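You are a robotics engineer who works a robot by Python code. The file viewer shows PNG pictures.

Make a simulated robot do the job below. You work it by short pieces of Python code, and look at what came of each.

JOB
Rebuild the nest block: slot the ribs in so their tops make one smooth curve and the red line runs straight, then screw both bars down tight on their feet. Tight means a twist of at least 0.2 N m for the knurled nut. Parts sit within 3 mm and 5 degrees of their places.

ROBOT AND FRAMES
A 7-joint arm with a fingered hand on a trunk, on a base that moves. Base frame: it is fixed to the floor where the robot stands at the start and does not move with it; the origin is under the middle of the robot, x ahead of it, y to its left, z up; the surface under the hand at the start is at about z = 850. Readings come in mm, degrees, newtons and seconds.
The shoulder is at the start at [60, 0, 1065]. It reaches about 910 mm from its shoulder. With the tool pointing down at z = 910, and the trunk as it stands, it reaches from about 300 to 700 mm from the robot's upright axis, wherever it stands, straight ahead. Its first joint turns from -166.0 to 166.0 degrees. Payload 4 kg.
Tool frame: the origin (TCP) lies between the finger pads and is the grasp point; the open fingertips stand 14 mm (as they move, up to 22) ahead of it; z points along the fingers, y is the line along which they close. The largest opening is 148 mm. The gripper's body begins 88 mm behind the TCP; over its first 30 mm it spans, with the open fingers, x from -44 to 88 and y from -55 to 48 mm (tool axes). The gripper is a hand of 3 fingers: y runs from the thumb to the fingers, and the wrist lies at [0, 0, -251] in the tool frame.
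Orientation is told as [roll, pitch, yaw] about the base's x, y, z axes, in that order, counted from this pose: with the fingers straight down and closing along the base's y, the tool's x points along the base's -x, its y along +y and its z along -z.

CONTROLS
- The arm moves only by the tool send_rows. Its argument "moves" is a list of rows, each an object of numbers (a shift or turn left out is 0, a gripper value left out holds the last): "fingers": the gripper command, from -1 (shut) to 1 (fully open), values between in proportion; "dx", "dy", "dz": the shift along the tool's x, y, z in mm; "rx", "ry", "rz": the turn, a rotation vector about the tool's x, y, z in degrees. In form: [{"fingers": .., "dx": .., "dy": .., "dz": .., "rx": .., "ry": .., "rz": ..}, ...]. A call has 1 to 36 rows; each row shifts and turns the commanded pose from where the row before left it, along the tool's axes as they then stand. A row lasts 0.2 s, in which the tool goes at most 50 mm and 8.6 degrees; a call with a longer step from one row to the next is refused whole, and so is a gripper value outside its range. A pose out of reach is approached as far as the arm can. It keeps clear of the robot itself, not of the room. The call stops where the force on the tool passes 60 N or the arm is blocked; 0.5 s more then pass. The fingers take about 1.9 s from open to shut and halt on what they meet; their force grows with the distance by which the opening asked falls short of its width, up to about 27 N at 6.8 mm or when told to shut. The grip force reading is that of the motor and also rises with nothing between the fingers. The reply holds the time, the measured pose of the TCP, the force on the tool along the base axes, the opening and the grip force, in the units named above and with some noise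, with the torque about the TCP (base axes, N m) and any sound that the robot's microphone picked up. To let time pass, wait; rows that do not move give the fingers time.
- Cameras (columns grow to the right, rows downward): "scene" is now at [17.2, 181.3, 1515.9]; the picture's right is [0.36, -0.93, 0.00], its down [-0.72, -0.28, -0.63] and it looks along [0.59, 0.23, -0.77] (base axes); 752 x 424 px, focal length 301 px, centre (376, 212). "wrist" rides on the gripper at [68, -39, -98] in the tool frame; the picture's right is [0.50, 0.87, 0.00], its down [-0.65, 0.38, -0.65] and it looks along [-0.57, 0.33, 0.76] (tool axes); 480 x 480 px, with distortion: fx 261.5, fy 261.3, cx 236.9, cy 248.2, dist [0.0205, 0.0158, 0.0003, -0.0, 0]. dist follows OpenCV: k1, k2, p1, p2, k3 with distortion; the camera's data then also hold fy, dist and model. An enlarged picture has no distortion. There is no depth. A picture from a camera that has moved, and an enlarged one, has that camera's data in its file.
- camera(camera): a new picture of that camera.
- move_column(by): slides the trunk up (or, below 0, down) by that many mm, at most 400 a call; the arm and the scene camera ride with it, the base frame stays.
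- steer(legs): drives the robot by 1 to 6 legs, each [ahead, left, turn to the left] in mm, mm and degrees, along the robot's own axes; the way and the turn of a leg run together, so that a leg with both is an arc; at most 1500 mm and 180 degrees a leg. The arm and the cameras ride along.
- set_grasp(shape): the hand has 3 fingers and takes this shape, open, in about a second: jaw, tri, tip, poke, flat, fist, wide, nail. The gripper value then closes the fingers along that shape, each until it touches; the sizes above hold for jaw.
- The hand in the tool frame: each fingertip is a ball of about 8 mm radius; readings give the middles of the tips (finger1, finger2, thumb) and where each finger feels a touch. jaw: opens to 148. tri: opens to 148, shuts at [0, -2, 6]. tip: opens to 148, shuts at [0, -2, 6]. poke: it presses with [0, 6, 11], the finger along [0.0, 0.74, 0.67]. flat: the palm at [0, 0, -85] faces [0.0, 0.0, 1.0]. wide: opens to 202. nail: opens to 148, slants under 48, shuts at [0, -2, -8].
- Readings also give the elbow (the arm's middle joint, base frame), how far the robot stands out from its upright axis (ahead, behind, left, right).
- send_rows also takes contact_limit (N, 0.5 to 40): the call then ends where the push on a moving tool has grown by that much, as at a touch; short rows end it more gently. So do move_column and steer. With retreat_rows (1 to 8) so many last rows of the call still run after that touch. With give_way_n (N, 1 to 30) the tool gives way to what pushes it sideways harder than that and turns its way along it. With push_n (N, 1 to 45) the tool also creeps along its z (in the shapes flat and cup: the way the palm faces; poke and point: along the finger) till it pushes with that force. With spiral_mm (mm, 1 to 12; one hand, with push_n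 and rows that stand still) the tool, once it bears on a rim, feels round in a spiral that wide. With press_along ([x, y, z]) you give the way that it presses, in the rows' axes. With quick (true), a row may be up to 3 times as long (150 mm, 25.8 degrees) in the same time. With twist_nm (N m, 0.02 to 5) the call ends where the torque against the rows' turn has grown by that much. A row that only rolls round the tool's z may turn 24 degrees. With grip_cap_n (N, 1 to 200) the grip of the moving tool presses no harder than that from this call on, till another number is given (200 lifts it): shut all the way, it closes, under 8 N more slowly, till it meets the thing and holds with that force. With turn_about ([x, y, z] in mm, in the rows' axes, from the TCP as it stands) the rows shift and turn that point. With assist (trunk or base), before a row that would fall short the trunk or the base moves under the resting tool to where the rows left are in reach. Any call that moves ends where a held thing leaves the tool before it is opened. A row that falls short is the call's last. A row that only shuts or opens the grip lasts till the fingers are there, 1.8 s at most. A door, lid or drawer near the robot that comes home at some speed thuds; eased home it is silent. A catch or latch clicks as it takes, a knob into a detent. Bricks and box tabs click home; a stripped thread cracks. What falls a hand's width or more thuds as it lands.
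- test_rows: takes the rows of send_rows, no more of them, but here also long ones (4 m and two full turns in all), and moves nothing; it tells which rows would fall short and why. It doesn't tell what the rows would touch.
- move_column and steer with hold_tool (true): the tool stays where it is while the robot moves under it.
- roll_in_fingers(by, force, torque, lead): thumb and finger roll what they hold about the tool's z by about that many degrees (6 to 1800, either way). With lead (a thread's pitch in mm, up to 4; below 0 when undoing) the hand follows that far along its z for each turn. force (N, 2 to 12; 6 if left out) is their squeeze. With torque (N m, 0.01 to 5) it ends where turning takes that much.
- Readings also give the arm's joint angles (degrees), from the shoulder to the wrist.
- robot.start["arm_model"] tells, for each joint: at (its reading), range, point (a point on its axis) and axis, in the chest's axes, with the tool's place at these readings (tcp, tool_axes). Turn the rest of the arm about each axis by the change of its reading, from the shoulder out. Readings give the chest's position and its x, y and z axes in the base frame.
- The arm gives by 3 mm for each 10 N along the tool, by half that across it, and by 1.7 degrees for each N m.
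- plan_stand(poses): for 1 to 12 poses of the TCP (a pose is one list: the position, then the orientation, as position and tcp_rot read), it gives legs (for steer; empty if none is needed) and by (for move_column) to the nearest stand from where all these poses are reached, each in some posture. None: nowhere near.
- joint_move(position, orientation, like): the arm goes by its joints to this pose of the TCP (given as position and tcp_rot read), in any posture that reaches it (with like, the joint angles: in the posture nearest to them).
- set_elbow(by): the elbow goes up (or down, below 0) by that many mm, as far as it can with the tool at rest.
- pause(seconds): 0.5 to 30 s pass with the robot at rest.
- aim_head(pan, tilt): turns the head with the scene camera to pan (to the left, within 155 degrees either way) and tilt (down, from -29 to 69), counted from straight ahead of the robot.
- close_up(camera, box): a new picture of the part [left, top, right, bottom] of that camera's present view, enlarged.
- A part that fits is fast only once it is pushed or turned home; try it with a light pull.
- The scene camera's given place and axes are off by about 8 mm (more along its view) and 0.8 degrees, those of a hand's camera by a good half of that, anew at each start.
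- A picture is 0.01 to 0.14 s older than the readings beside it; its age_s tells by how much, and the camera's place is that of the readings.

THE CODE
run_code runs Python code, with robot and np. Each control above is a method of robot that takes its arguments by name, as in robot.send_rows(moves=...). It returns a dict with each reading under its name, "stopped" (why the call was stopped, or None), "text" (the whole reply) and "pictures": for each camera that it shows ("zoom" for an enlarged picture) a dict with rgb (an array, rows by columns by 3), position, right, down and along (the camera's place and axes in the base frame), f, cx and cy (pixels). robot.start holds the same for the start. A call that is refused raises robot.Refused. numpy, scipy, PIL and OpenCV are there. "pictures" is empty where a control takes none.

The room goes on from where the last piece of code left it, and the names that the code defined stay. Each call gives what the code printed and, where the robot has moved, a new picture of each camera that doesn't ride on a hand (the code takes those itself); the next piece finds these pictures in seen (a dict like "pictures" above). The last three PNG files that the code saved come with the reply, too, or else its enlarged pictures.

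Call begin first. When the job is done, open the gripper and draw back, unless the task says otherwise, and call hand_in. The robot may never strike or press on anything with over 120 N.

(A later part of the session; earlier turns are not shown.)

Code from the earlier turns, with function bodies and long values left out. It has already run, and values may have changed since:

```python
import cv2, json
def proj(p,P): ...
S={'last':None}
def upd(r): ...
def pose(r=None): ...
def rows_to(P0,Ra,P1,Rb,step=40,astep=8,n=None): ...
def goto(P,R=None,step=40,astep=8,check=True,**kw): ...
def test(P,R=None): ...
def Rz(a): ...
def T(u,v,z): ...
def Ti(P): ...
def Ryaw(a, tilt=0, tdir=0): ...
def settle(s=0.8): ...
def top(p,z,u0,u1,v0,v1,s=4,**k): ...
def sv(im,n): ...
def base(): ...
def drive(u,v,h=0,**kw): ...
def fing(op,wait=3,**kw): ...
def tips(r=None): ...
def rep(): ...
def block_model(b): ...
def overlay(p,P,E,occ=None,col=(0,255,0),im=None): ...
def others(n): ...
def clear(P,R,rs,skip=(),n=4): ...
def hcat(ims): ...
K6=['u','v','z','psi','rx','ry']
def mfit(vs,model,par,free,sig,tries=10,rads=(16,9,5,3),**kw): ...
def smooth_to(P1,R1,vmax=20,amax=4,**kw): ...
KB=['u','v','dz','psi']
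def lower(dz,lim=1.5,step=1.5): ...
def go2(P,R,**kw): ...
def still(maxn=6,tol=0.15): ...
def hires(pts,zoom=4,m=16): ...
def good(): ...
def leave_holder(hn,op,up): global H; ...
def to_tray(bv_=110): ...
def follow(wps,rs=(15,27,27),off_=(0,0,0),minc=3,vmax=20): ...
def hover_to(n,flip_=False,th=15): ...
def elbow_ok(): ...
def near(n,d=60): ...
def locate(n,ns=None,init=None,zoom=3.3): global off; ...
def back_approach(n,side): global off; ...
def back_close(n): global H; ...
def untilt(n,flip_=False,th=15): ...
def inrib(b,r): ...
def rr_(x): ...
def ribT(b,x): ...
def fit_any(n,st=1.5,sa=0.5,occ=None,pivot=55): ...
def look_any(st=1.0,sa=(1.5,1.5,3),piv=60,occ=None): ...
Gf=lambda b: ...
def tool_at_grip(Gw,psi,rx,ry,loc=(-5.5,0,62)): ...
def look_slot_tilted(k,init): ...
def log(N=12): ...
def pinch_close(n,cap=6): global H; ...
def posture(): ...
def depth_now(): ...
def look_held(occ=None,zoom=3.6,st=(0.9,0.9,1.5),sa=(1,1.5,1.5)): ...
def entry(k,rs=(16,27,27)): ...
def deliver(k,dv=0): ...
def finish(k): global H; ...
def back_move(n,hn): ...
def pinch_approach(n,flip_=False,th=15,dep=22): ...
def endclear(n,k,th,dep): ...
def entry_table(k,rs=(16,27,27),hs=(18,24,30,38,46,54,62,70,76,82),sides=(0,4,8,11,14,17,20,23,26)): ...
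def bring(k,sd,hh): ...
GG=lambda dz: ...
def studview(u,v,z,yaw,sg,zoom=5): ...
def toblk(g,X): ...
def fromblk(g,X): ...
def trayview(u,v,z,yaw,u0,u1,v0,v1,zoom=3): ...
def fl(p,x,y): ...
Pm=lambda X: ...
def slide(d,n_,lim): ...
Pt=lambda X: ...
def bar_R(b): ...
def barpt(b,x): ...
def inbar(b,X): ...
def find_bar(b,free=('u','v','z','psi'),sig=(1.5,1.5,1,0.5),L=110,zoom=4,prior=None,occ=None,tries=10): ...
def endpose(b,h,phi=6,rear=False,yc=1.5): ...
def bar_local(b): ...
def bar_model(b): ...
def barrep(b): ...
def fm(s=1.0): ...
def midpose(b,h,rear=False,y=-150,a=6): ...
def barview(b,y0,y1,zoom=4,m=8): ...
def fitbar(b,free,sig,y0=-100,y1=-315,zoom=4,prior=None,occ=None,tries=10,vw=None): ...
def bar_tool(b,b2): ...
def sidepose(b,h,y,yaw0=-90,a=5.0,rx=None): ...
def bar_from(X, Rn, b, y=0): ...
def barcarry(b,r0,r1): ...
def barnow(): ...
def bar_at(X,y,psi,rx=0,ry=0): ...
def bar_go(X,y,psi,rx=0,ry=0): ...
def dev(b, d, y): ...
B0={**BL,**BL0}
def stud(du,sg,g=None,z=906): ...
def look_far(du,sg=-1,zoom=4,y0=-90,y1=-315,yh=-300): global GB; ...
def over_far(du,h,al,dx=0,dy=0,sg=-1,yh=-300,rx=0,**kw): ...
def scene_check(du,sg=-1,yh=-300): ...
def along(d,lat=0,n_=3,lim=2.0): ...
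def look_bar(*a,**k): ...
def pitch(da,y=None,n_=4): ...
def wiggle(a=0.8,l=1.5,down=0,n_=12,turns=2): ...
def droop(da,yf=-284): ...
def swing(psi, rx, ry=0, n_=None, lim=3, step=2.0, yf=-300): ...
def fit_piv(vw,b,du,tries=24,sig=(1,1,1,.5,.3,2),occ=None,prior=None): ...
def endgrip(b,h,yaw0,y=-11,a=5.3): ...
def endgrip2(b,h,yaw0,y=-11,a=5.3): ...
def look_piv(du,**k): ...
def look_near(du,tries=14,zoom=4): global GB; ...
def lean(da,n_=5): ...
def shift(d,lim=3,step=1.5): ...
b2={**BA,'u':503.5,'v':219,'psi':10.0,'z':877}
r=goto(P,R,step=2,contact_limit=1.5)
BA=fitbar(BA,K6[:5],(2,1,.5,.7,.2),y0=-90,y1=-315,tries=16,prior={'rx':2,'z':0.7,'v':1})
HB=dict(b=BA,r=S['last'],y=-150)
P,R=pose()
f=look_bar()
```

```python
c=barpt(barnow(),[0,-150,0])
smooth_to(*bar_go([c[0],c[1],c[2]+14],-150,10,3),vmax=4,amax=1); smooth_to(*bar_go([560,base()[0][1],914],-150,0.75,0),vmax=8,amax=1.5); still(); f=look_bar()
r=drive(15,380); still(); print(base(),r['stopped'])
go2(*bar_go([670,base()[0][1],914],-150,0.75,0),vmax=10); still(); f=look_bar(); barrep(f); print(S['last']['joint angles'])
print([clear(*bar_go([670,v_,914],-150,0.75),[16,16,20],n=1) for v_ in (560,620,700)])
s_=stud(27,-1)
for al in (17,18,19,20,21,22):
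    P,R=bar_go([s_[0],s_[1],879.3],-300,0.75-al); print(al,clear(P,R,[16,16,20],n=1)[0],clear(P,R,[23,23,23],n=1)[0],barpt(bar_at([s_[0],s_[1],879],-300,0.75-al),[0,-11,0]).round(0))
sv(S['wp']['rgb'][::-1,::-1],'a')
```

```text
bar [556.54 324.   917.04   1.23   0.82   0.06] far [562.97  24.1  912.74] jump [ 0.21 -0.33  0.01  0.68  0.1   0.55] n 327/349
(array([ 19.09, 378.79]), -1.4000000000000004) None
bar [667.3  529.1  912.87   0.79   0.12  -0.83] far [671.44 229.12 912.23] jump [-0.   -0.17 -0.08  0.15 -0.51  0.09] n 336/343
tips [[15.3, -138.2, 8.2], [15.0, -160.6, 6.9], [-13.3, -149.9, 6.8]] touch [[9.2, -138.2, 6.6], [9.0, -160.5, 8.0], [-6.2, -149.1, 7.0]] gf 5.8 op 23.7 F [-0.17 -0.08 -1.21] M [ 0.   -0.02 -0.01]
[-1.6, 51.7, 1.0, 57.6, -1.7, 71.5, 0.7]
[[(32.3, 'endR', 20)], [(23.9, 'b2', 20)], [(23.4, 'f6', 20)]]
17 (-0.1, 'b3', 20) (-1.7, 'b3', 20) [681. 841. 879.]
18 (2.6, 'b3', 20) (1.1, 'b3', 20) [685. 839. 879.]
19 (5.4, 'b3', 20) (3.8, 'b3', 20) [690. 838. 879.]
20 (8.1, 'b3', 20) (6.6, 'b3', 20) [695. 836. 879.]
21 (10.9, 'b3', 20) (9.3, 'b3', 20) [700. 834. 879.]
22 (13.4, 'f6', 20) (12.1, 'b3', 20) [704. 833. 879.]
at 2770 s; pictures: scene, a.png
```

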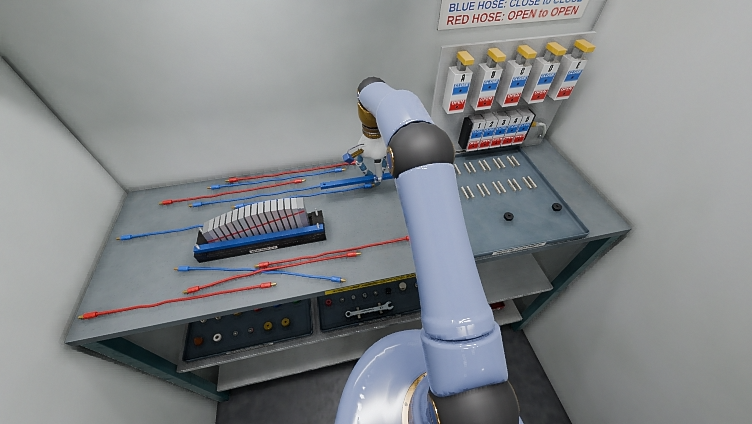

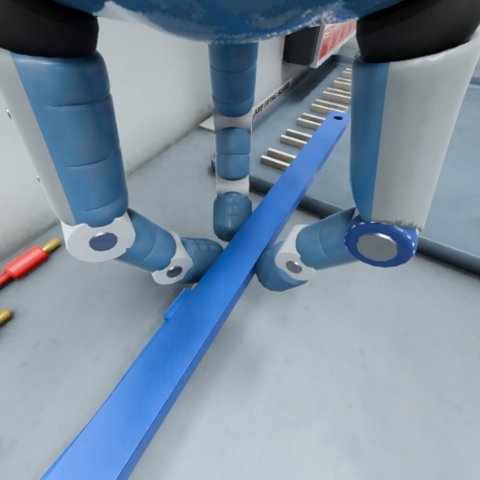

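```python
r=drive(19,540); still(); print(base(),r['stopped'],barpt(barnow(),[0,-150,0]))
c=barpt(barnow(),[0,-150,0])
if c[0]<664: go2(*bar_go([670,c[1],914],-150,0.75,0),vmax=5)
r=drive(19,700); still(); print(base(),r['stopped'],barpt(barnow(),[0,-150,0])); f=look_bar()
AL=0.75-20; s_=stud(27,-1); GB=dict(B0)
P,R=bar_go([s_[0]+20,s_[1]-6,914],-300,AL); print(clear(P,R,[16,16,20],n=1)); go2(P,R,vmax=5,amax=1.5); still(); print(S['last']['joint angles'])
def look_far(du,sg=-1,zoom=4,y0=-90,y1=-315,yh=-300):
    global GB
    if 'raw' not in S['last']: still()
    b=barnow(); sd=np.sign(du); ex=[T(*fromblk(B0,[du+sd*a,sg*c_,z_])) for a in (16,-22) for c_ in (90,166) for z_ in (872,908)]
    vw=hires([T(*barpt(b,[x,y,z])) for x in (-14,14) for y in (y0,y1) for z in (0,12)]+ex,zoom=zoom,m=6)
    f=look_bar(vw=vw); oc=others('x')+bar_model(f)[0]+EXTRA
    g=mfit([vw],block_model,B0,KB,[1,1.2,.5,.1],occ=oc,prior={'dz':1.0,'psi':8},ds=2.5,tries=10,rads=(10,6,4,2.5)); GB=g
    e=barpt(f,[0,yh,0])-stud(du,sg,g); print('blk',np.array([g[k_] for k_ in KB]),'n %d/%d'%(g['n'],g['N']),'| hole-stud',e,'F',Ti(S['last']['mean force']).round(2))
    im=overlay(vw,*block_model(g),occ=oc,col=(255,0,255)); im=overlay(vw,*bar_model(f),im=im)
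    for zz in (906,879.3): q=proj(vw,T(*stud(du,sg,g,zz))); cv2.drawMarker(im,(int(q[0]),int(q[1])),(255,0,0),0,9,1)
    q=proj(vw,T(*stud(du,sg,g))); x0=int(np.clip(q[0]-200,0,max(0,im.shape[1]-400))); y0_=int(np.clip(q[1]-150,0,max(0,im.shape[0]-330)))
    S['im']=im[::-1,::-1]; S['crop']=cv2.resize(im[y0_:y0_+330,x0:x0+400][::-1,::-1],None,fx=2,fy=2,interpolation=cv2.INTER_CUBIC); return e
BFs={**BA,**dict(zip('uvz',stud(-27,1,z=879.3))),'psi':0.75,'rx':0,'ry':0}; EXTRA=bar_model(BFs)[0]
e=look_far(27); sv(S['crop'],'a'); sv(S['wp']['rgb'][::-1,::-1],'b')
```

```text
(array([ 15.84, 535.21]), -1.3000000000000007) None [670.39 540.19 913.77]
(array([ 19.8 , 704.83]), -1.4000000000000004) None [673.52 702.98 913.19]
bar [671.38 852.78 913.85   0.83   0.3   -0.86] far [675.7  552.81 912.3 ] jump [ 0.02 -0.19 -0.11  0.03  0.    0.03] n 341/355
[(25.9, 'f6', 20)]
[-2.7, 51.9, -2.9, 57.3, 1.7, 72.8, 18.2]
bar [717.66 840.62 912.43 -18.86  -0.02   0.  ] far [620.7  556.72 912.56] jump [ 0.02 -0.19 -0.11  0.07  0.03  0.06] n 325/342
blk [571.2  712.55   0.36   0.91] n 131/173 | hole-stud [20.13 -6.57  6.2 ] F [-0.24 -0.36 -1.79]
at 2782 s; pictures: scene, a.png, b.png
```

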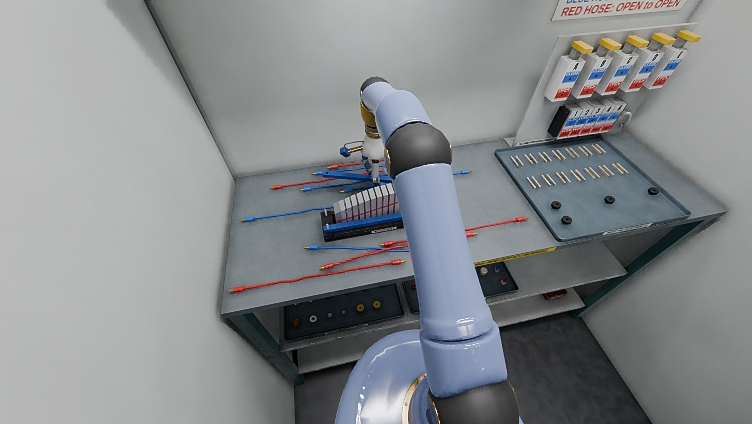

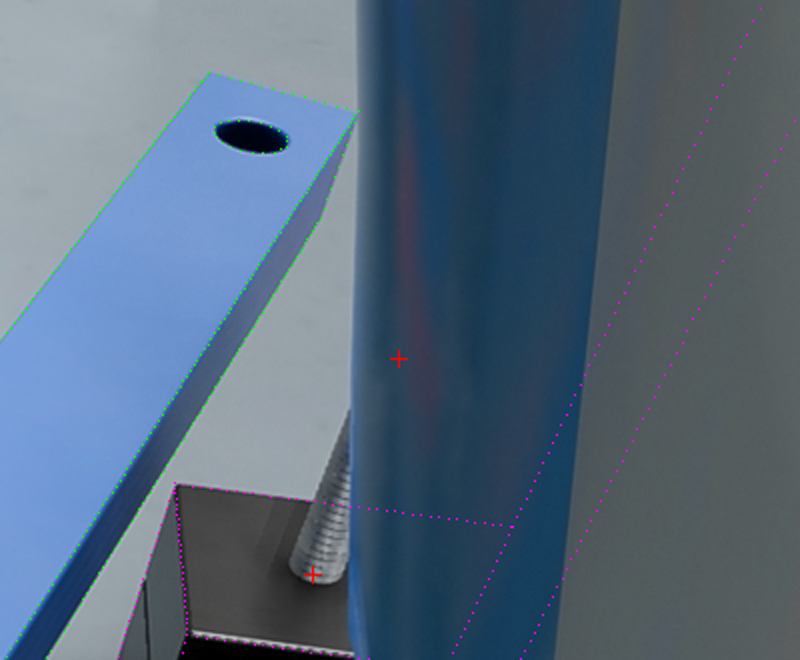

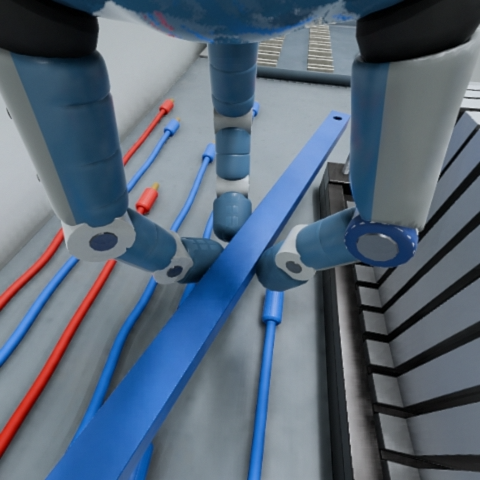

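```python
over_far(27,5,AL,dx=1); e=look_far(27); print(clear(*pose(),[14,14,20],n=1))
for i in range(5):
    if np.hypot(e[0],e[1])<0.9 and 1.0<e[2]<6: break
    P,R=pose(); goto(P+T(-e[0]*0.8,-e[1]*0.8,(3.5-e[2])*0.8),R,step=1); settle(0.6); still(); e=look_far(27)
im0=S['crop']
st=lower(e[2]+3,lim=1.0,step=0.8); still(); e=look_far(27)
pitch(2.5); still(); e=look_far(27)
sv(hcat([im0,S['crop']]),'a')
```

```text
bar [700.22 846.84 913.02 -19.4    0.1    0.01] far [600.6  563.87 912.5 ] jump [-0.04 -0.21  0.16  0.13 -0.    0.  ] n 331/344
blk [571.45 714.23   1.26   0.72] n 144/174 | hole-stud [ 0.27 -1.02  5.24] F [-0.24 -0.07 -1.65]
[(9.6, 'f4', 20)]
bar [699.46 849.   911.18 -19.34   0.16   0.1 ] far [600.09 565.94 910.36] jump [-0.   -0.2  -0.    0.03 -0.01  0.01] n 332/346
blk [570.54 712.12  -0.96   0.66] n 136/161 | hole-stud [0.81 3.2  5.32] F [ 0.06  0.07 -1.61]
bar [699.05 846.26 910.16 -19.34   0.09   0.06] far [599.71 563.19 909.67] jump [-0.   -0.17  0.01  0.03 -0.02  0.01] n 326/340
blk [570.22 712.2    0.68   0.69] n 134/160 | hole-stud [0.7  0.35 2.99] F [-0.04 -0.36 -1.78]
lowered 6.7 stop None F [-0.24 -0.03 -1.76]
bar [699.   845.32 901.81 -19.43  -0.6    0.04] far [599.21 562.42 904.93] jump [-0.02 -0.15  0.03 -0.65 -0.05 -0.05] n 321/337
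blk [570.35 711.89  -0.16   0.71] n 135/161 | hole-stud [ 0.   -0.12 -0.91] F [ 0.17 -0.36 -1.62]
bar [699.82 845.01 910.47 -19.48   2.68  -0.2 ] far [599.9  562.49 896.47] jump [-0.07 -0.13 -0.1   0.76  0.06  0.04] n 332/343
blk [570.86 712.16  -0.83   0.63] n 125/158 | hole-stud [ 0.39 -0.28 -8.7 ] F [-0.14 -0.81 -1.68]
at 2794 s; pictures: scene, a.png
```

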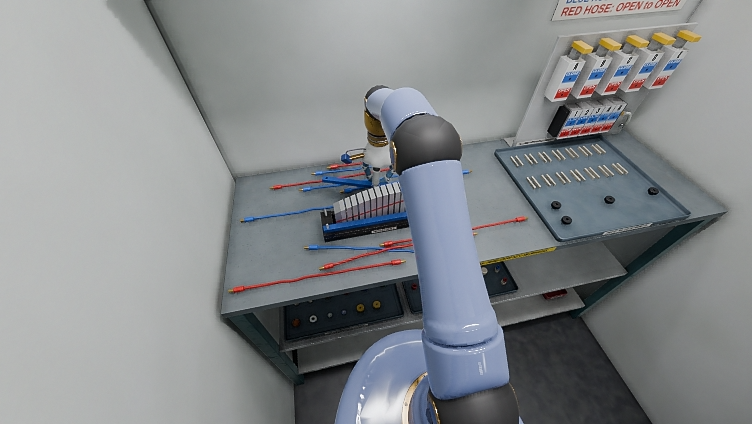

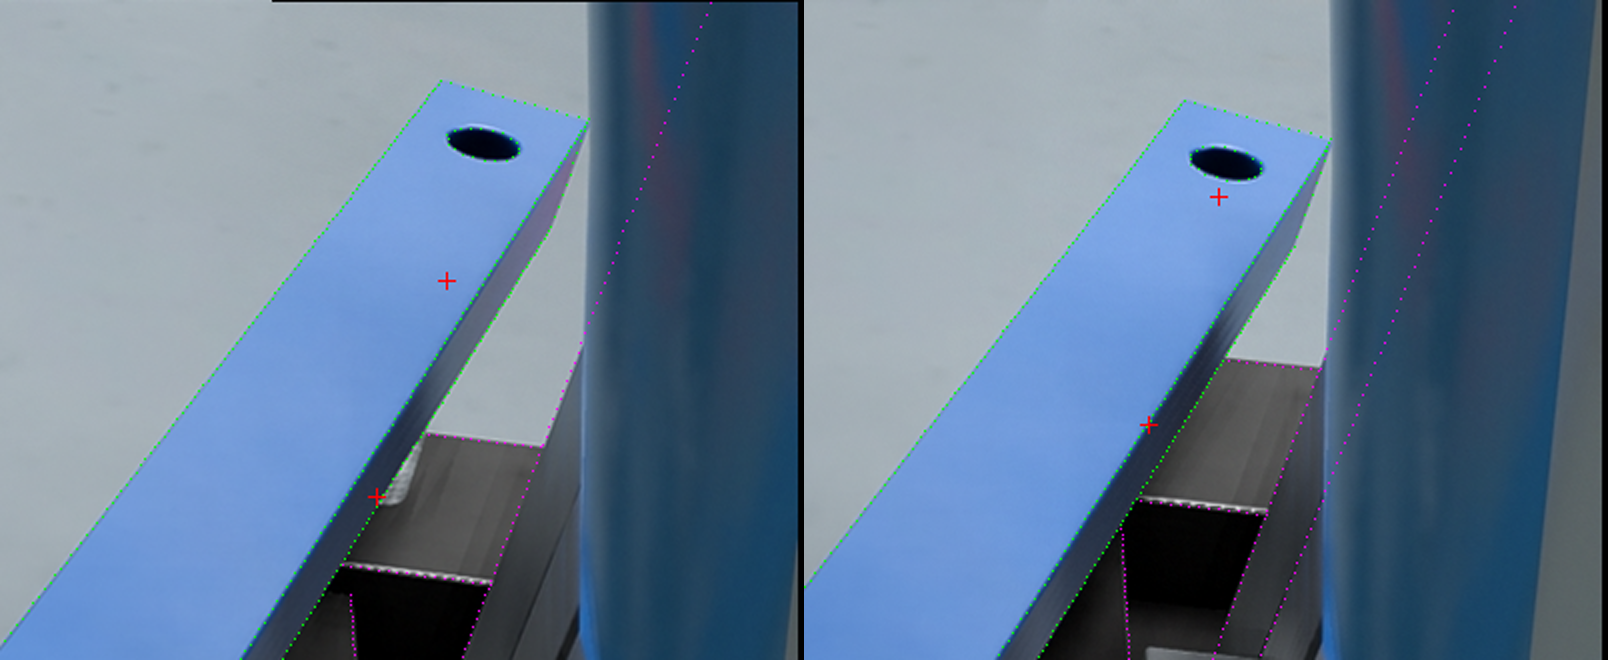

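```python
along(0.4); st=lower(17,lim=1.5,step=1.0); still(); e=look_far(27); im0=S['crop']
if e[2]>-22: raise RuntimeError('not down')
swing(0.75-19.5,0,step=1.0); e=look_far(27); barrep(HB['b']); print(clear(*pose(),[23]*3,n=1))
def relax(lim=0.9):
    b=barnow(); F=Rz(-b['psi'])@Ti(S['last']['mean force'])
    if abs(F[1])>lim: along(float(np.clip(-F[1]*0.35,-1,1)),lim=6); r=settle(0.8); F=Rz(-b['psi'])@Ti(r['mean force']); still(); print(' relaxed',F.round(2))
    return F
for i in range(8):
    F=droop(-1.0 if i<4 else -0.5); F=relax()
    if F[2]>-0.4: break
e=look_far(27); barrep(HB['b']); sv(hcat([im0,S['crop']]),'a'); sv(S['wp']['rgb'][::-1,::-1],'b')
```

```text
moved [0.   0.11 0.1 ] None
lowered 16.8 stop None F [-0.46 -0.28 -1.73]
bar [699.36 844.99 885.86 -19.55  -0.2    0.17] far [598.95 562.29 886.92] jump [-0.21  0.28  0.05 -2.92  0.41 -0.18] n 287/309
blk [571.07 711.52  -0.94   0.69] n 120/147 | hole-stud [ -0.91   0.14 -18.15] F [-0.16 -0.62 -1.53]
Traceback (most recent call last):
  File "code202", line 2, in <module>
    if e[2]>-22: raise RuntimeError('not down')
                 ^^^^^^^^^^^^^^^^^^^^^^^^^^^^^^
RuntimeError: not down
at 2801 s; pictures: scene, 6336_zoom.png, 6337_zoom.png, 6338_zoom.png
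```

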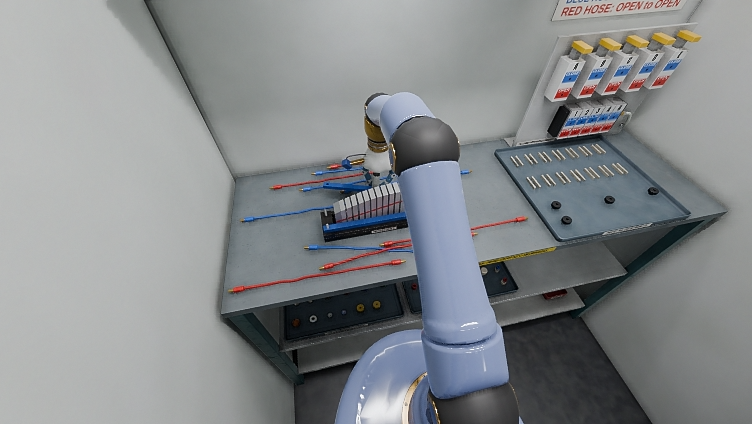

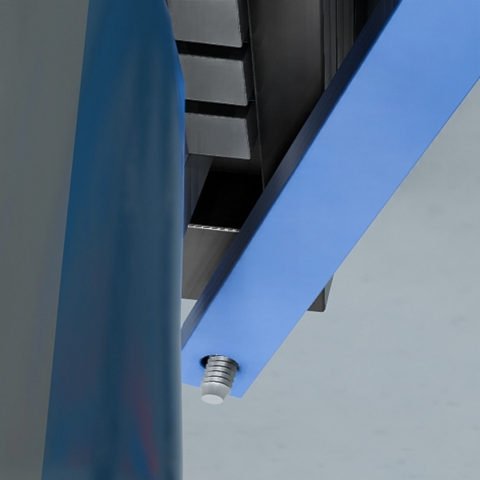

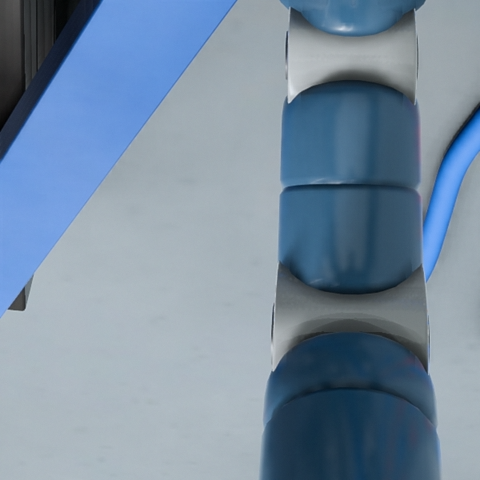

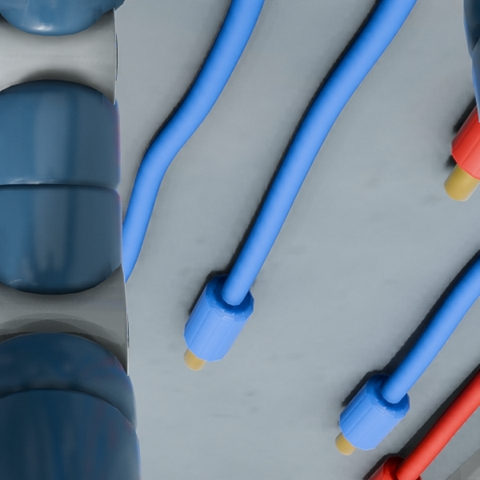

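```python
def relax(lim=0.9):
    b=barnow(); F=Rz(-b['psi'])@Ti(S['last']['mean force'])
    if abs(F[1])>lim: along(float(np.clip(-F[1]*0.35,-1,1)),lim=6); r=settle(0.8); F=Rz(-b['psi'])@Ti(r['mean force']); still(); print(' relaxed',F.round(2))
    return F
along(0.7); e=look_far(27); barrep(HB['b'])
if e[2]>-25:
    wiggle(0.7,0.3,down=2,n_=8,turns=2); e=look_far(27); barrep(HB['b'])
sv(S['crop'],'a')
```

```text
moved [ 0.    0.01 -0.  ] None
bar [699.46 845.27 885.74 -19.56  -0.26   0.23] far [599.03 562.58 887.09] jump [-0.    0.3   0.03 -0.06  0.06 -0.  ] n 289/310
blk [570.59 711.47  -1.04   0.85] n 84/152 | hole-stud [ -0.77   0.4  -17.87] F [ 0.08 -0.47 -1.48]
tips [[16.2, -137.8, 8.0], [16.4, -159.0, 7.6], [-13.0, -149.3, 6.8]] touch [[9.8, -137.9, 7.7], [9.7, -159.3, 7.3], [-6.6, -149.0, 6.4]] gf 6.4 op 23.5 F [ 0.08 -0.47 -1.48] M [-0.03 -0.    0.01]
wiggle None
bar [698.46 844.13 890.12 -19.34   1.8    0.26] far [599.18 561.19 880.71] jump [-0.02  0.14 -0.07  2.12  0.    0.17] n 308/333
blk [571.37 713.06   2.79   0.77] n 105/156 | hole-stud [ -1.21  -2.56 -28.08] F [ 0.4  -0.29 -1.55]
tips [[16.3, -137.9, 7.7], [16.3, -159.2, 8.0], [-13.0, -149.3, 6.8]] touch [[10.1, -137.4, 6.7], [9.8, -158.8, 8.4], [-5.9, -148.6, 6.8]] gf 5.5 op 23.2 F [ 0.4  -0.29 -1.55] M [-0.   -0.01  0.  ]
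at 2806 s; pictures: scene, a.png
```

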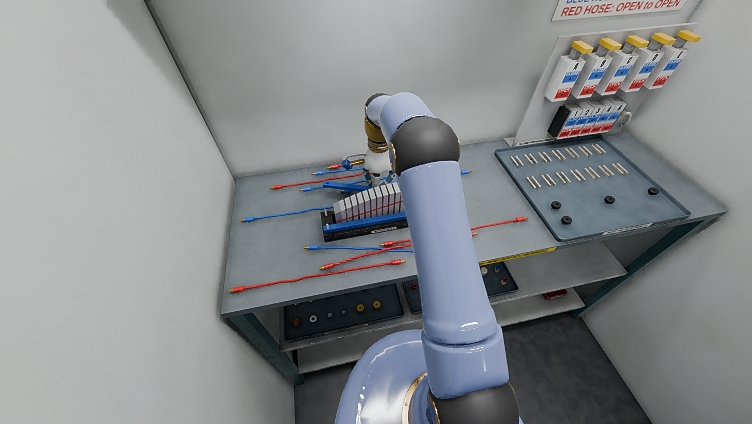

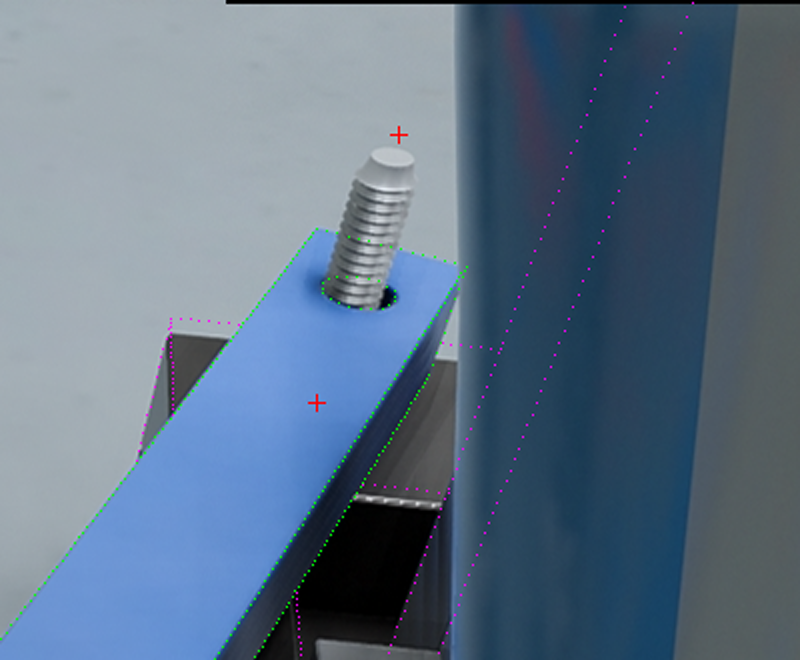

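```python
swing(0.75-19.7,0,step=1.0); relax(); print(clear(*pose(),[23]*3,n=1))
for i in range(8):
    F=droop(-1.0 if i<4 else -0.5); F=relax()
    if F[2]>-0.4: break
e=look_far(27); barrep(HB['b']); print(clear(*pose(),[23]*3,n=2)); sv(hcat([S['crop'],S['wp']['rgb'][::-1,::-1]]),'a')
```

```text
swing to -19.41 0.38 F(bar) [ 0.06 -0.41 -1.59] gf 6.4
[(6.2, 'b3', 20)]
rx -0.74 F [-0.26 -0.62 -1.41] M [ 0.01 -0.03  0.  ] [[660.8, 712.3, 886.1], [653.7, 693.0, 887.3], [641.4, 707.7, 885.0]]
rx -1.68 F [-0.47 -1.34 -1.59] M [-0.06 -0.03  0.  ] [[659.0, 711.7, 883.0], [653.9, 692.5, 884.9], [642.8, 708.4, 882.3]]
moved [0.01 0.   0.1 ] None
 relaxed [-0.25 -1.47 -1.17]
rx -2.8 F [-0.19 -0.08 -1.61] M [0.01 0.02 0.05] [[659.9, 710.8, 880.2], [654.3, 691.1, 881.4], [641.8, 706.0, 880.5]]
STOPPED stopped in row 4: the force on the tool changed by as much as was asked; the commanded pose now lies on the row's line, as far along as the tool got
rx -3.8 F [-0.61 -2.54 -1.49] M [-0.03 -0.    0.04] [[660.5, 712.2, 879.3], [653.7, 693.7, 880.5], [642.0, 707.7, 879.0]]
moved [-0.07 -0.58 -0.18] None
 relaxed [-0.04 -1.83 -1.67]
rx -3.83 F [-0.86 -2.73 -1.29] M [-0.01 -0.01 -0.01] [[659.6, 711.8, 879.2], [652.6, 692.9, 879.7], [640.0, 708.0, 878.6]]
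moved [ 0.01 -0.47 -0.54] None
 relaxed [-0.28 -0.89 -1.47]
rx -4.38 F [-0.33 -0.3  -1.52] M [-0.01 -0.02  0.03] [[659.6, 711.2, 877.0], [653.0, 692.3, 878.8], [641.3, 706.0, 877.5]]
rx -4.98 F [-0.98 -1.91 -0.55] M [-0.02 -0.    0.01] [[660.3, 710.7, 874.2], [652.6, 690.9, 877.9], [640.6, 705.6, 874.7]]
moved [-1.71  0.75  0.5 ] None
 relaxed [-0.07 -0.85 -0.98]
rx -5.38 F [-0.48 -0.84 -0.89] M [-0.05  0.    0.04] [[657.8, 711.1, 873.3], [651.5, 691.4, 876.4], [639.1, 706.6, 874.2]]
moved [-0. -0.  0.] None
 relaxed [ 0.19 -0.72 -1.45]
bar [693.94 844.07 851.37 -18.9   -5.89   0.85] far [597.29 561.74 882.15] jump [ 0.63  0.02 -0.24 -0.53  0.5   0.26] n 306/354
blk [569.17 712.32  -0.7    0.84] n 76/118 | hole-stud [ -1.09  -1.29 -23.15] F [-0.17 -0.64 -1.31]
tips [[16.4, -137.5, 7.7], [16.5, -159.1, 9.0], [-13.4, -149.3, 6.6]] touch [[8.7, -137.7, 7.6], [9.3, -159.2, 7.5], [-7.5, -149.4, 7.3]] gf 5.9 op 23.5 F [-0.17 -0.64 -1.31] M [0.   0.   0.04]
[(3.9, 'f4', 20), (4.4, 'b3', 20)]
at 2843 s; pictures: scene, a.png
```

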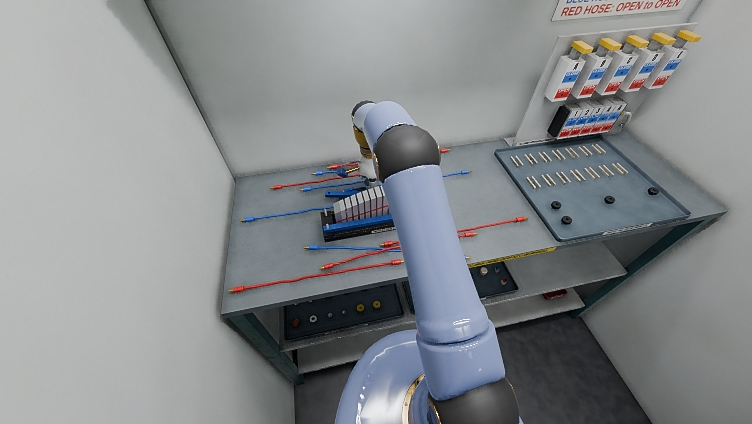

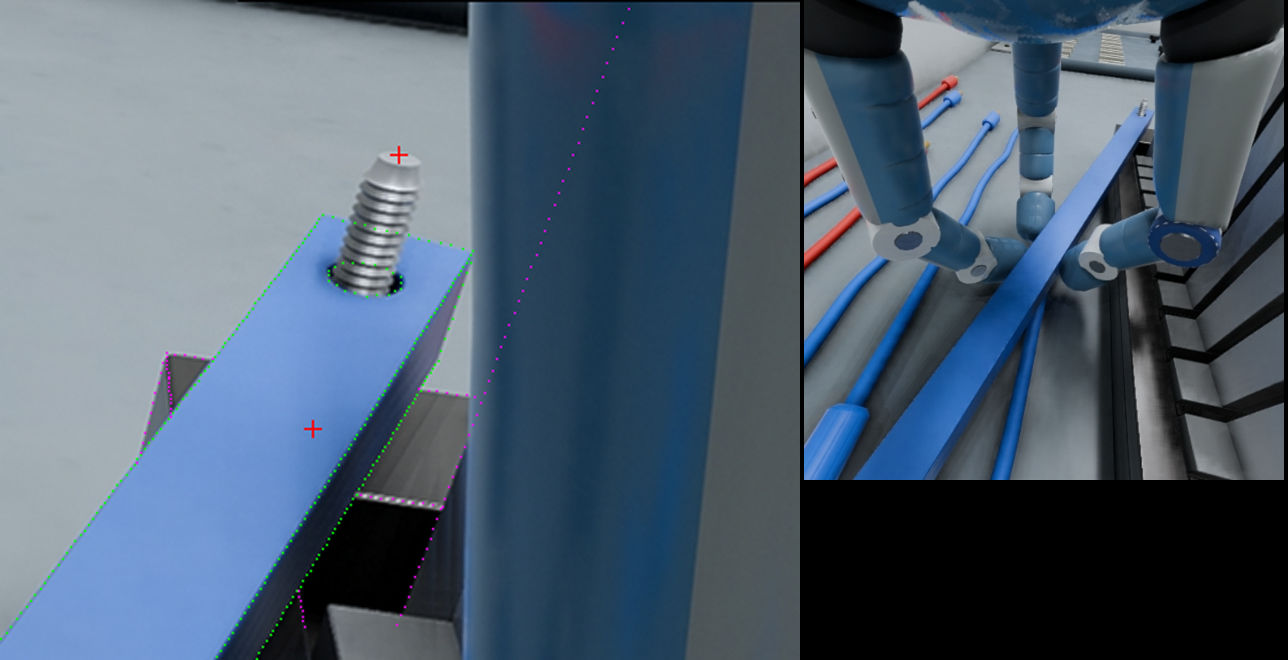

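```python
lower(2,lim=1.2,step=0.7); fm(); BR=barnow(); fing(31,4); still(); rep()
P,R=pose(); r=goto(P+T(2,0,24),R,step=3,contact_limit=1.5); still()
if r['stopped']: raise RuntimeError('touch')
P,R=sidepose({**BR,'ry':0},55,-30,a=5.3,rx=0); print(clear(P,R,[24]*3,n=2),test(P,R)[:300]); go2(P,R,vmax=10); still(); print(S['last']['joint angles'])
vw=hires([T(*barpt(BR,[x,y,z])) for x in (-45,50) for y in (30,-150) for z in (0,12)],zoom=3,m=4)
BR=fit_piv(vw,{**BR,'ry':0},27,tries=20); barrep(BR); sv(hcat([S['im'],top(vw,856,620,750,900,720,s=4.5)]),'a')
```

```text
lowered 0.3 stop stopped in row 3: the force on the tool changed by as much as was asked; the commanded pose now lies on the row's line, as far along as the tool got F [ 0.11 -0.48 -1.12]
F [-0.08 -0.5  -1.15] M [0.01 0.01 0.02] gf 6.2 op 23.4 z 878.0
29.6 gf 0.1 F [-0.1  0.1  0.2] tips [[669.0, 711.3, 872.1], [659.3, 685.3, 875.6], [634.8, 709.2, 873.8]] touch [None, None, None]
[(43.3, 'endL', 20), (44.0, 'table', 2)] every row is in reach
fingertips at the last pose, as now bent (base frame): [[471.0, 991.0, 910.0], [469.0, 951.0, 910.0], [435.0, 974.0, 909.0]]
[-13.7, 57.2, -2.4, 48.5, 1.9, 74.3, 29.6]
bar [694.81 844.04 850.93 -18.73  -5.51   7.03] far [598.91 561.24 879.74] n 298/320 sc 88.6
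tips [[7.9, -6.9, 61.6], [8.8, -46.3, 58.2], [-25.8, -26.8, 53.7]] touch [None, None, None] gf 0.1 op 32.6 F [ 0.29 -0.13 -0.07] M [-0.06  0.01  0.01]
at 2856 s; pictures: scene, a.png
```

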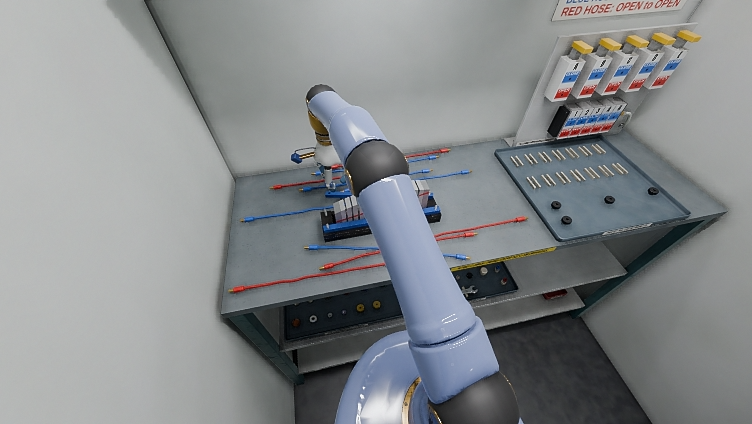

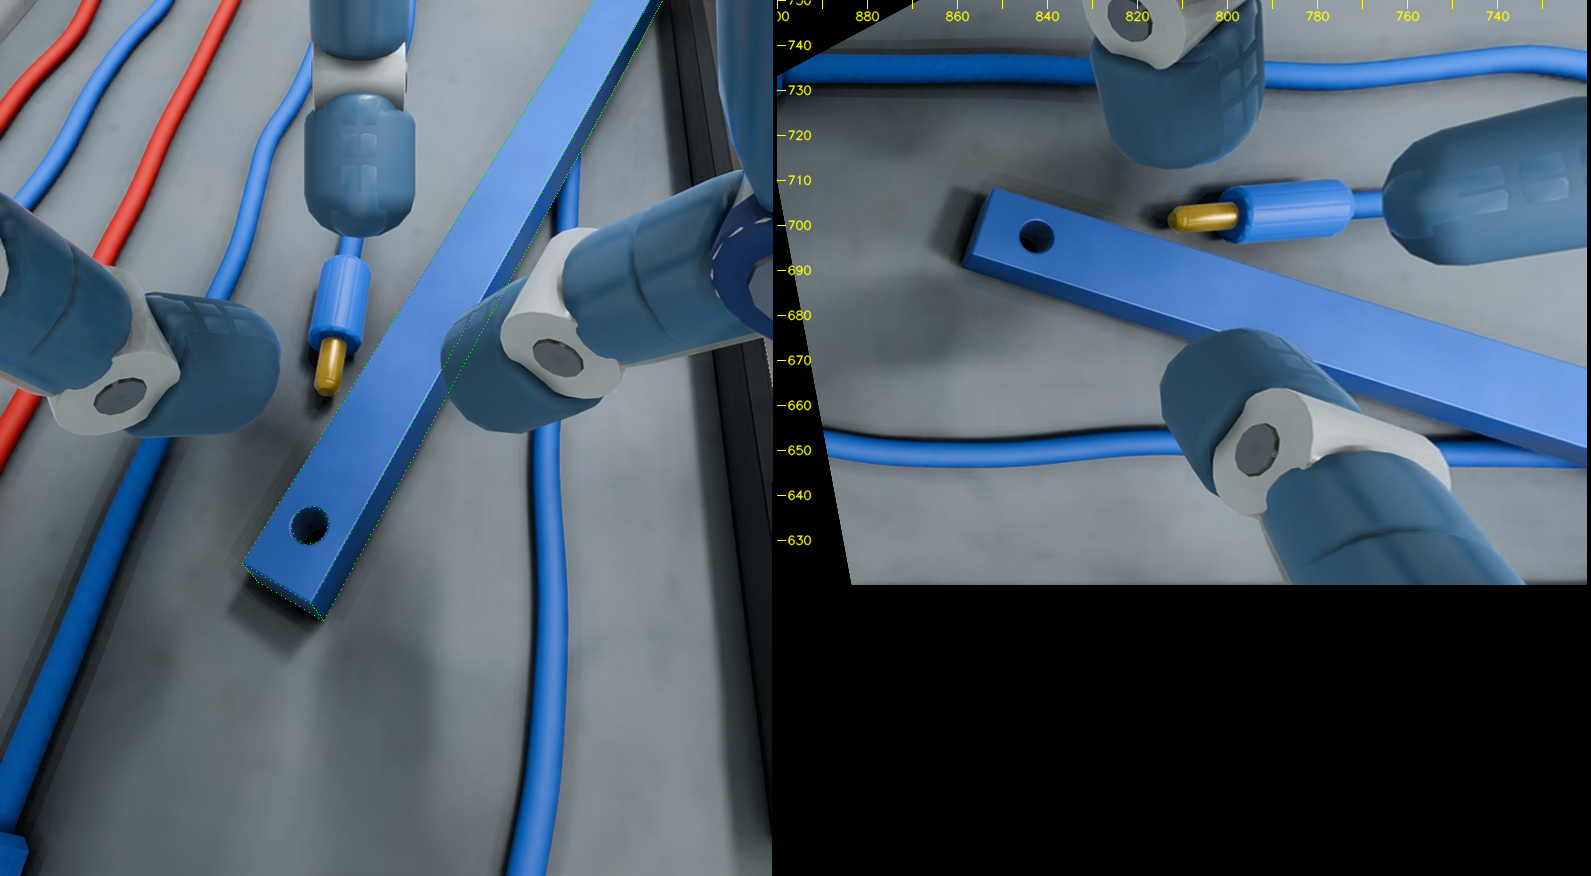

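```python
Pp,Rp=endgrip(BR,30,-90,y=22,a=8); print(test(*endgrip(BR,11,-90,y=22,a=8))[:120]); go2(Pp,Rp,vmax=8); still(); barrep(BR)
r=goto(*endgrip(BR,11.5,-90,y=22,a=8),step=2,contact_limit=1.5); still(); barrep(BR); rep()
if not r['stopped']:
    d=Rz(BR['psi']+1)@np.array([-16.5,0,0.]); st=shift(d,lim=4,step=1.5); still(); rep()
    shift(Rz(BR['psi'])@np.array([3,0,0.])); P,R=pose(); goto(P+[0,0,22],R,step=3,contact_limit=2)
b={**BR}; X=barpt(b,[0,-300,0]); b=bar_from(X,bar_R({**b,'psi':b['psi']+2.6}),b,-300)
go2(*endgrip(b,32,-90,y=-11,a=5.8),vmax=8); still()
vw=hires([T(*barpt(b,[x,y,z])) for x in (-35,40) for y in (30,-150) for z in (0,12)],zoom=3,m=4)
BR=fit_piv(vw,b,27,tries=24,sig=(1,1,1.5,.8,.4,2)); barrep(BR); sv(hcat([S['im'],top(vw,856,620,750,900,720,s=4.5)]),'a')
```

```text
every row is in reach
fingertips at the last pose, as now bent (base frame): [[479.0, 1036.0, 860.0], [477.0, 996.0, 860
tips [[16.7, 40.9, 34.3], [18.1, 1.6, 30.6], [-16.7, 20.8, 26.4]] touch [None, None, None] gf 0.1 op 32.6 F [-0.14  0.2   0.28] M [-0.03 -0.01  0.  ]
tips [[20.0, 39.9, 18.5], [19.5, 0.9, 15.3], [-14.5, 20.2, 11.9]] touch [None, None, None] gf 0.0 op 30.8 F [-0.07 -0.02  0.29] M [ 0.01 -0.01 -0.02]
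30.8 gf 0.0 F [-0.1 -0.   0.3] tips [[729.0, 876.0, 863.0], [715.6, 839.2, 863.6], [689.5, 868.5, 862.5]] touch [None, None, None]
30.7 gf 0.0 F [ 0.   0.5 -0.3] tips [[713.8, 882.7, 860.6], [700.1, 844.8, 861.9], [674.0, 874.1, 860.6]] touch [None, None, None]
bar [682.41 848.87 851.62 -16.19  -5.81   7.46] far [599.19 562.25 881.97] n 257/287 sc 81.4
tips [[15.0, 6.2, 35.1], [14.5, -34.0, 32.0], [-19.4, -14.5, 28.4]] touch [None, None, None] gf 0.0 op 30.7 F [ 0.22 -0.11  0.28] M [ 0.02 -0.01 -0.01]
at 2873 s; pictures: scene, a.png
```

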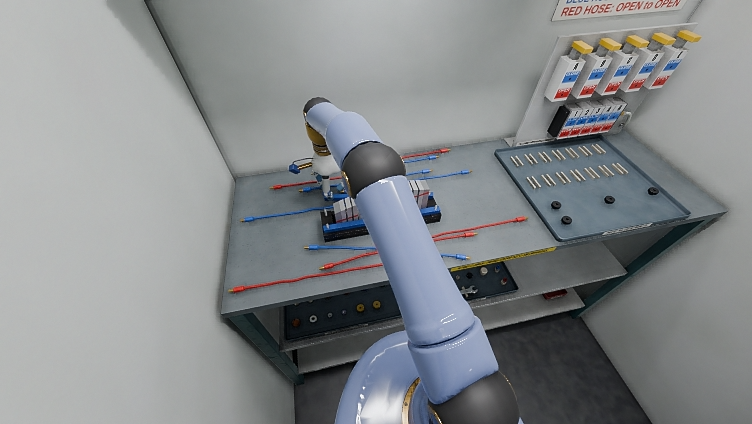

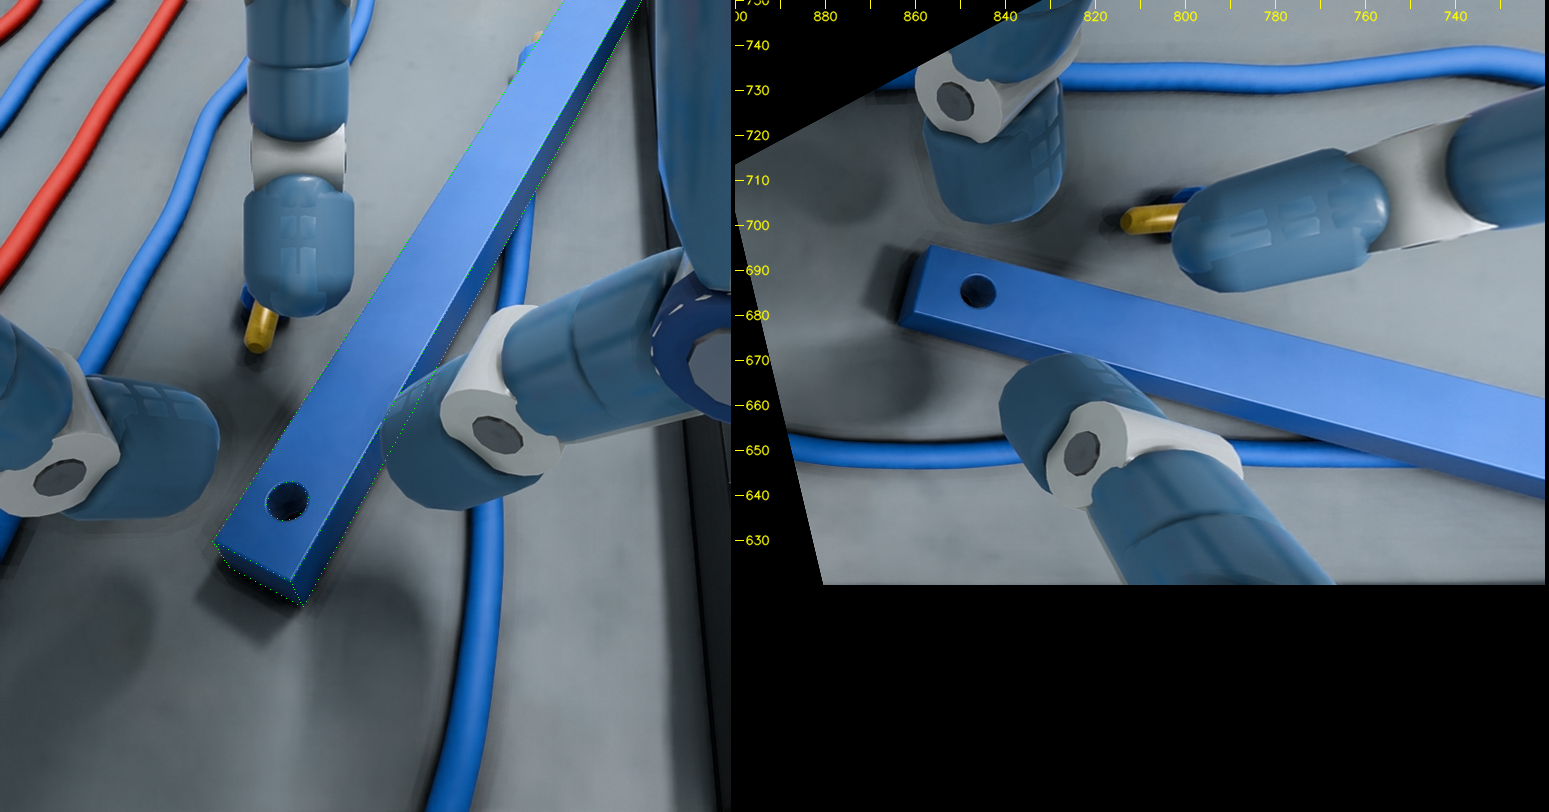

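```python
go2(*endgrip(BR,22,-90,y=-10,a=6.2),vmax=5); still(); barrep(BR)
r=goto(*endgrip(BR,11,-90,y=-10,a=6.0),step=2,contact_limit=1.5); still(); barrep(BR)
if not r['stopped']: st=lower(7,lim=2,step=0.8); still()
rep(); BR=fit_piv(barview(BR,14,-200,3.3),BR,27,tries=10); barrep(BR)
if Ti(tips())[:,2].max()>862: raise RuntimeError('high')
fing(26,2,grip_cap_n=6); fing(4,6,grip_cap_n=6); settle(1); still(); BR=fit_piv(barview(BR,14,-200,3.3),BR,27,tries=16); barrep(BR); HB=dict(b=BR,r=S['last'],y=-10)
def swingh(psi,rx,lim=3,step=1.2):
    # carry the grip point along the arc; the hand stays upright and only yaws
    b=barnow(); X=barpt(b,[0,-300,0]); P,R=pose(); g0=barpt(b,[0,HB['y'],6]); L=300+HB['y']
    n_=max(2,int(np.ceil(L*np.radians(np.hypot(psi-b['psi'],rx-b['rx']))/step))); rows=[]; Pp,Rp=P,R
    for t in np.linspace(0,1,n_+1)[1:]:
        b1=bar_at(X,-300,b['psi']+(psi-b['psi'])*t,b['rx']+(rx-b['rx'])*t,b['ry']); D=Rz((psi-b['psi'])*t); P1=T(*barpt(b1,[0,HB['y'],6]))+D@(P-T(*g0)); rows+=rows_to(Pp,Rp,P1,D@R,n=1); Pp,Rp=P1,D@R
    for i in range(0,len(rows),36):
        r=upd(robot.send_rows(moves=rows[i:i+36],contact_limit=lim))
        if r['stopped']: print('STOPPED',r['stopped']); break
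    st=r['stopped']; r=settle(0.8); still(); G=barpt(barnow(),[0,HB['y'],6]); d=G-X
    b1={**b,'psi':np.degrees(np.arctan2(-d[0],d[1])),'rx':np.degrees(np.arctan2(d[2]-6,np.hypot(d[0],d[1])))}; HB.update(b=bar_from(G-bar_R(b1)@np.array([0,0,6.]),bar_R(b1),b1,HB['y']),r=S['last'])
    print('swing to',round(b1['psi'],2),round(b1['rx'],2),'F(bar)',(Rz(-b1['psi'])@Ti(r['mean force'])).round(2),'gf',r['gripper_force']); return st
swingh(BR['psi'],-3.8); f=look_piv(27,tries=16); sv(S['im'],'a')
```

```text
tips [[17.2, 8.2, 25.4], [16.8, -31.9, 22.2], [-17.1, -12.5, 18.7]] touch [None, None, None] gf 0.0 op 30.7 F [ 0.14 -0.01 -0.01] M [0.   0.   0.04]
tips [[16.9, 10.0, 15.4], [17.5, -29.8, 11.9], [-16.4, -10.3, 8.1]] touch [None, None, None] gf 0.1 op 30.3 F [ 0.35  0.03 -0.11] M [-0.06  0.02 -0.01]
lowered 4.3 stop stopped in row 8: the force on the tool changed by as much as was asked; the commanded pose now lies on the row's line, as far along as the tool got F [-0.19 -0.01  0.82]
31.2 gf 0.1 F [0.3 0.4 0.7] tips [[701.8, 855.3, 859.6], [690.3, 815.3, 859.7], [663.5, 845.1, 858.7]] touch [None, [689.4, 816.3, 850.4], None]
bar [681.03 848.74 851.02 -16.14  -6.3    7.47] far [598.12 562.31 883.94] n 251/275 sc 81.0
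tips [[16.7, 11.0, 12.1], [17.3, -30.3, 7.7], [-16.5, -9.2, 4.6]] touch [None, [17.4, -28.5, -1.5], None] gf 0.1 op 31.2 F [0.26 0.39 0.66] M [-0.03 -0.02  0.02]
bar [679.8  848.82 850.56 -15.72  -6.36   3.28] far [599.01 561.82 883.79] n 198/261 sc 72.0
tips [[15.1, 2.3, 12.0], [15.2, -20.7, 9.2], [-11.8, -9.2, 6.6]] touch [[8.6, 2.8, 11.3], [9.3, -20.0, 8.6], [-6.0, -9.1, 6.6]] gf 6.3 op 23.3 F [ 0.12 -0.27 -0.11] M [ 0.01 -0.01 -0.02]
swing to -15.74 -3.73 F(bar) [-0.19 -0.06 -0.72] gf 5.6
bar [680.05 849.36 863.77 -15.7   -2.92  -0.08] far [598.97 560.92 879.04] n 211/278 sc 73.4
tips [[15.7, 2.0, 12.3], [15.1, -19.8, 10.1], [-11.7, -8.8, 7.9]] touch [[8.6, 2.1, 12.2], [9.3, -19.4, 9.9], [-6.6, -8.9, 8.9]] gf 5.8 op 23.5 F [ 0.29 -0.07 -0.69] M [ 0.02 -0.03  0.  ]
at 2889 s; pictures: scene, a.png
```

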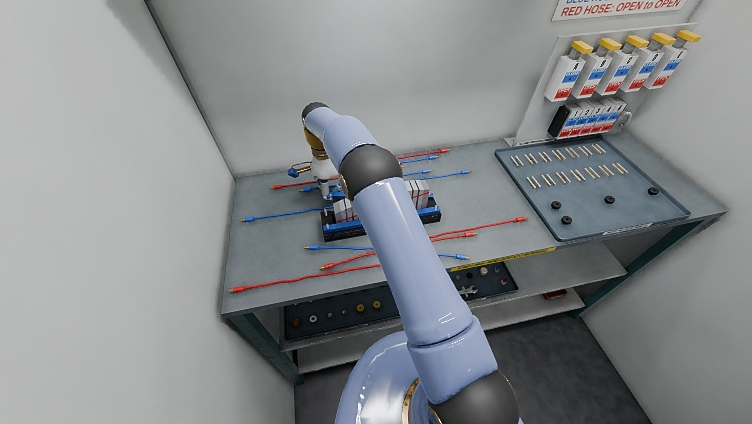

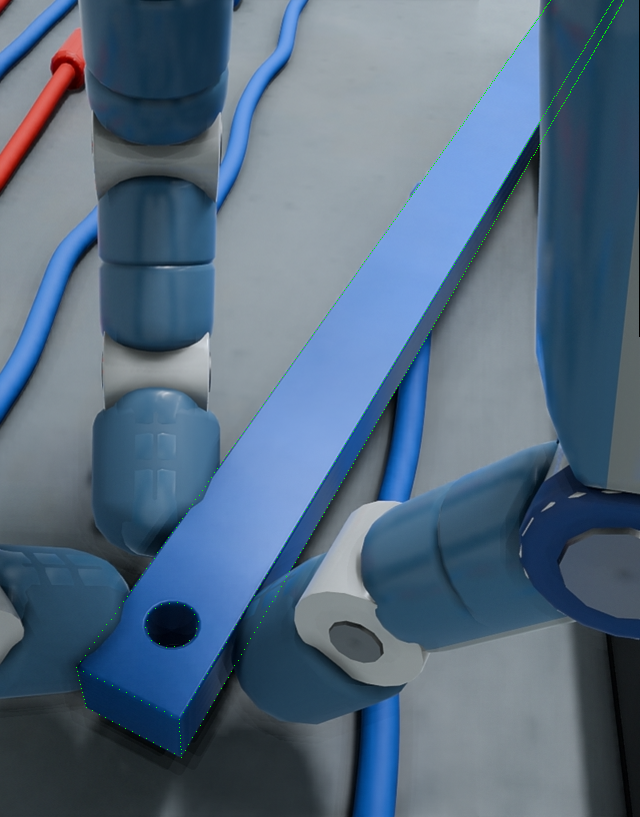

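```python
swingh(-15.7,1.0); relax(1.2); f=look_piv(27,tries=12,prior=dict(fu=1.0,fv=1.5,fz=0.7,ry=1.0,rx=1.5))
swingh(-10,3.5); relax(1.2); swingh(-7,6.0); relax(1.2); swingh(-4,6.0); relax(1.2)
e=look_near(27); barrep(HB['b']); print(clear(*pose(),[14,14,20],n=2))
P,R=pose(); print(clear(P+T(-e[0],-e[1],0),Rz(4.75)@R,[14,14,20],n=2),clear(P+T(-e[0],-e[1],-e[2]-24),Rz(4.75)@R,[20,20,23],n=2)); sv(S['im'],'a')
```

```text
swing to -15.62 1.22 F(bar) [-0.1   0.13 -0.67] gf 5.8
bar [679.82 850.78 886.22 -15.7    1.27   1.08] far [598.68 562.04 879.58] n 223/261 sc 75.4
tips [[16.0, 2.6, 9.2], [15.8, -20.6, 9.7], [-11.9, -8.8, 8.1]] touch [[9.8, 2.2, 10.2], [9.1, -21.3, 9.7], [-6.9, -9.5, 8.5]] gf 6.2 op 24.2 F [ 0.31 -0.14 -1.02] M [-0.01 -0.02  0.01]
swing to -10.43 3.2 F(bar) [-0.08  0.08 -0.66] gf 6.0
swing to -6.74 6.07 F(bar) [-0.17  1.41 -0.46] gf 6.7
moved [ 0.35  0.24 -0.28] None
 relaxed [ 0.19  0.27 -0.92]
swing to -4.22 6.16 F(bar) [ 0.05  0.08 -1.06] gf 6.6
bar [621.48 861.15 910.61  -4.55   5.17   0.61] n 237/275 blk [570.19 712.77   0.76   0.59] n 161/249 | hole-stud [25.83 -1.6   3.85] F [-0.18 -0.33 -1.08]
tips [[14.8, 2.0, 9.9], [15.8, -19.7, 11.9], [-13.0, -8.9, 8.7]] touch [[9.5, 3.6, 9.6], [9.4, -19.2, 12.3], [-6.8, -8.8, 9.1]] gf 5.8 op 25.0 F [-0.18 -0.33 -1.08] M [0.02 0.01 0.  ]
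[(5.4, 'endL', 21), (21.0, 'f5', 21)]
[(3.3, 'endL', 21), (18.7, 'f5', 12)] [(-0.1, 'blkL', 22), (1.3, 'endL', 20)]
at 2914 s; pictures: scene, a.png
```

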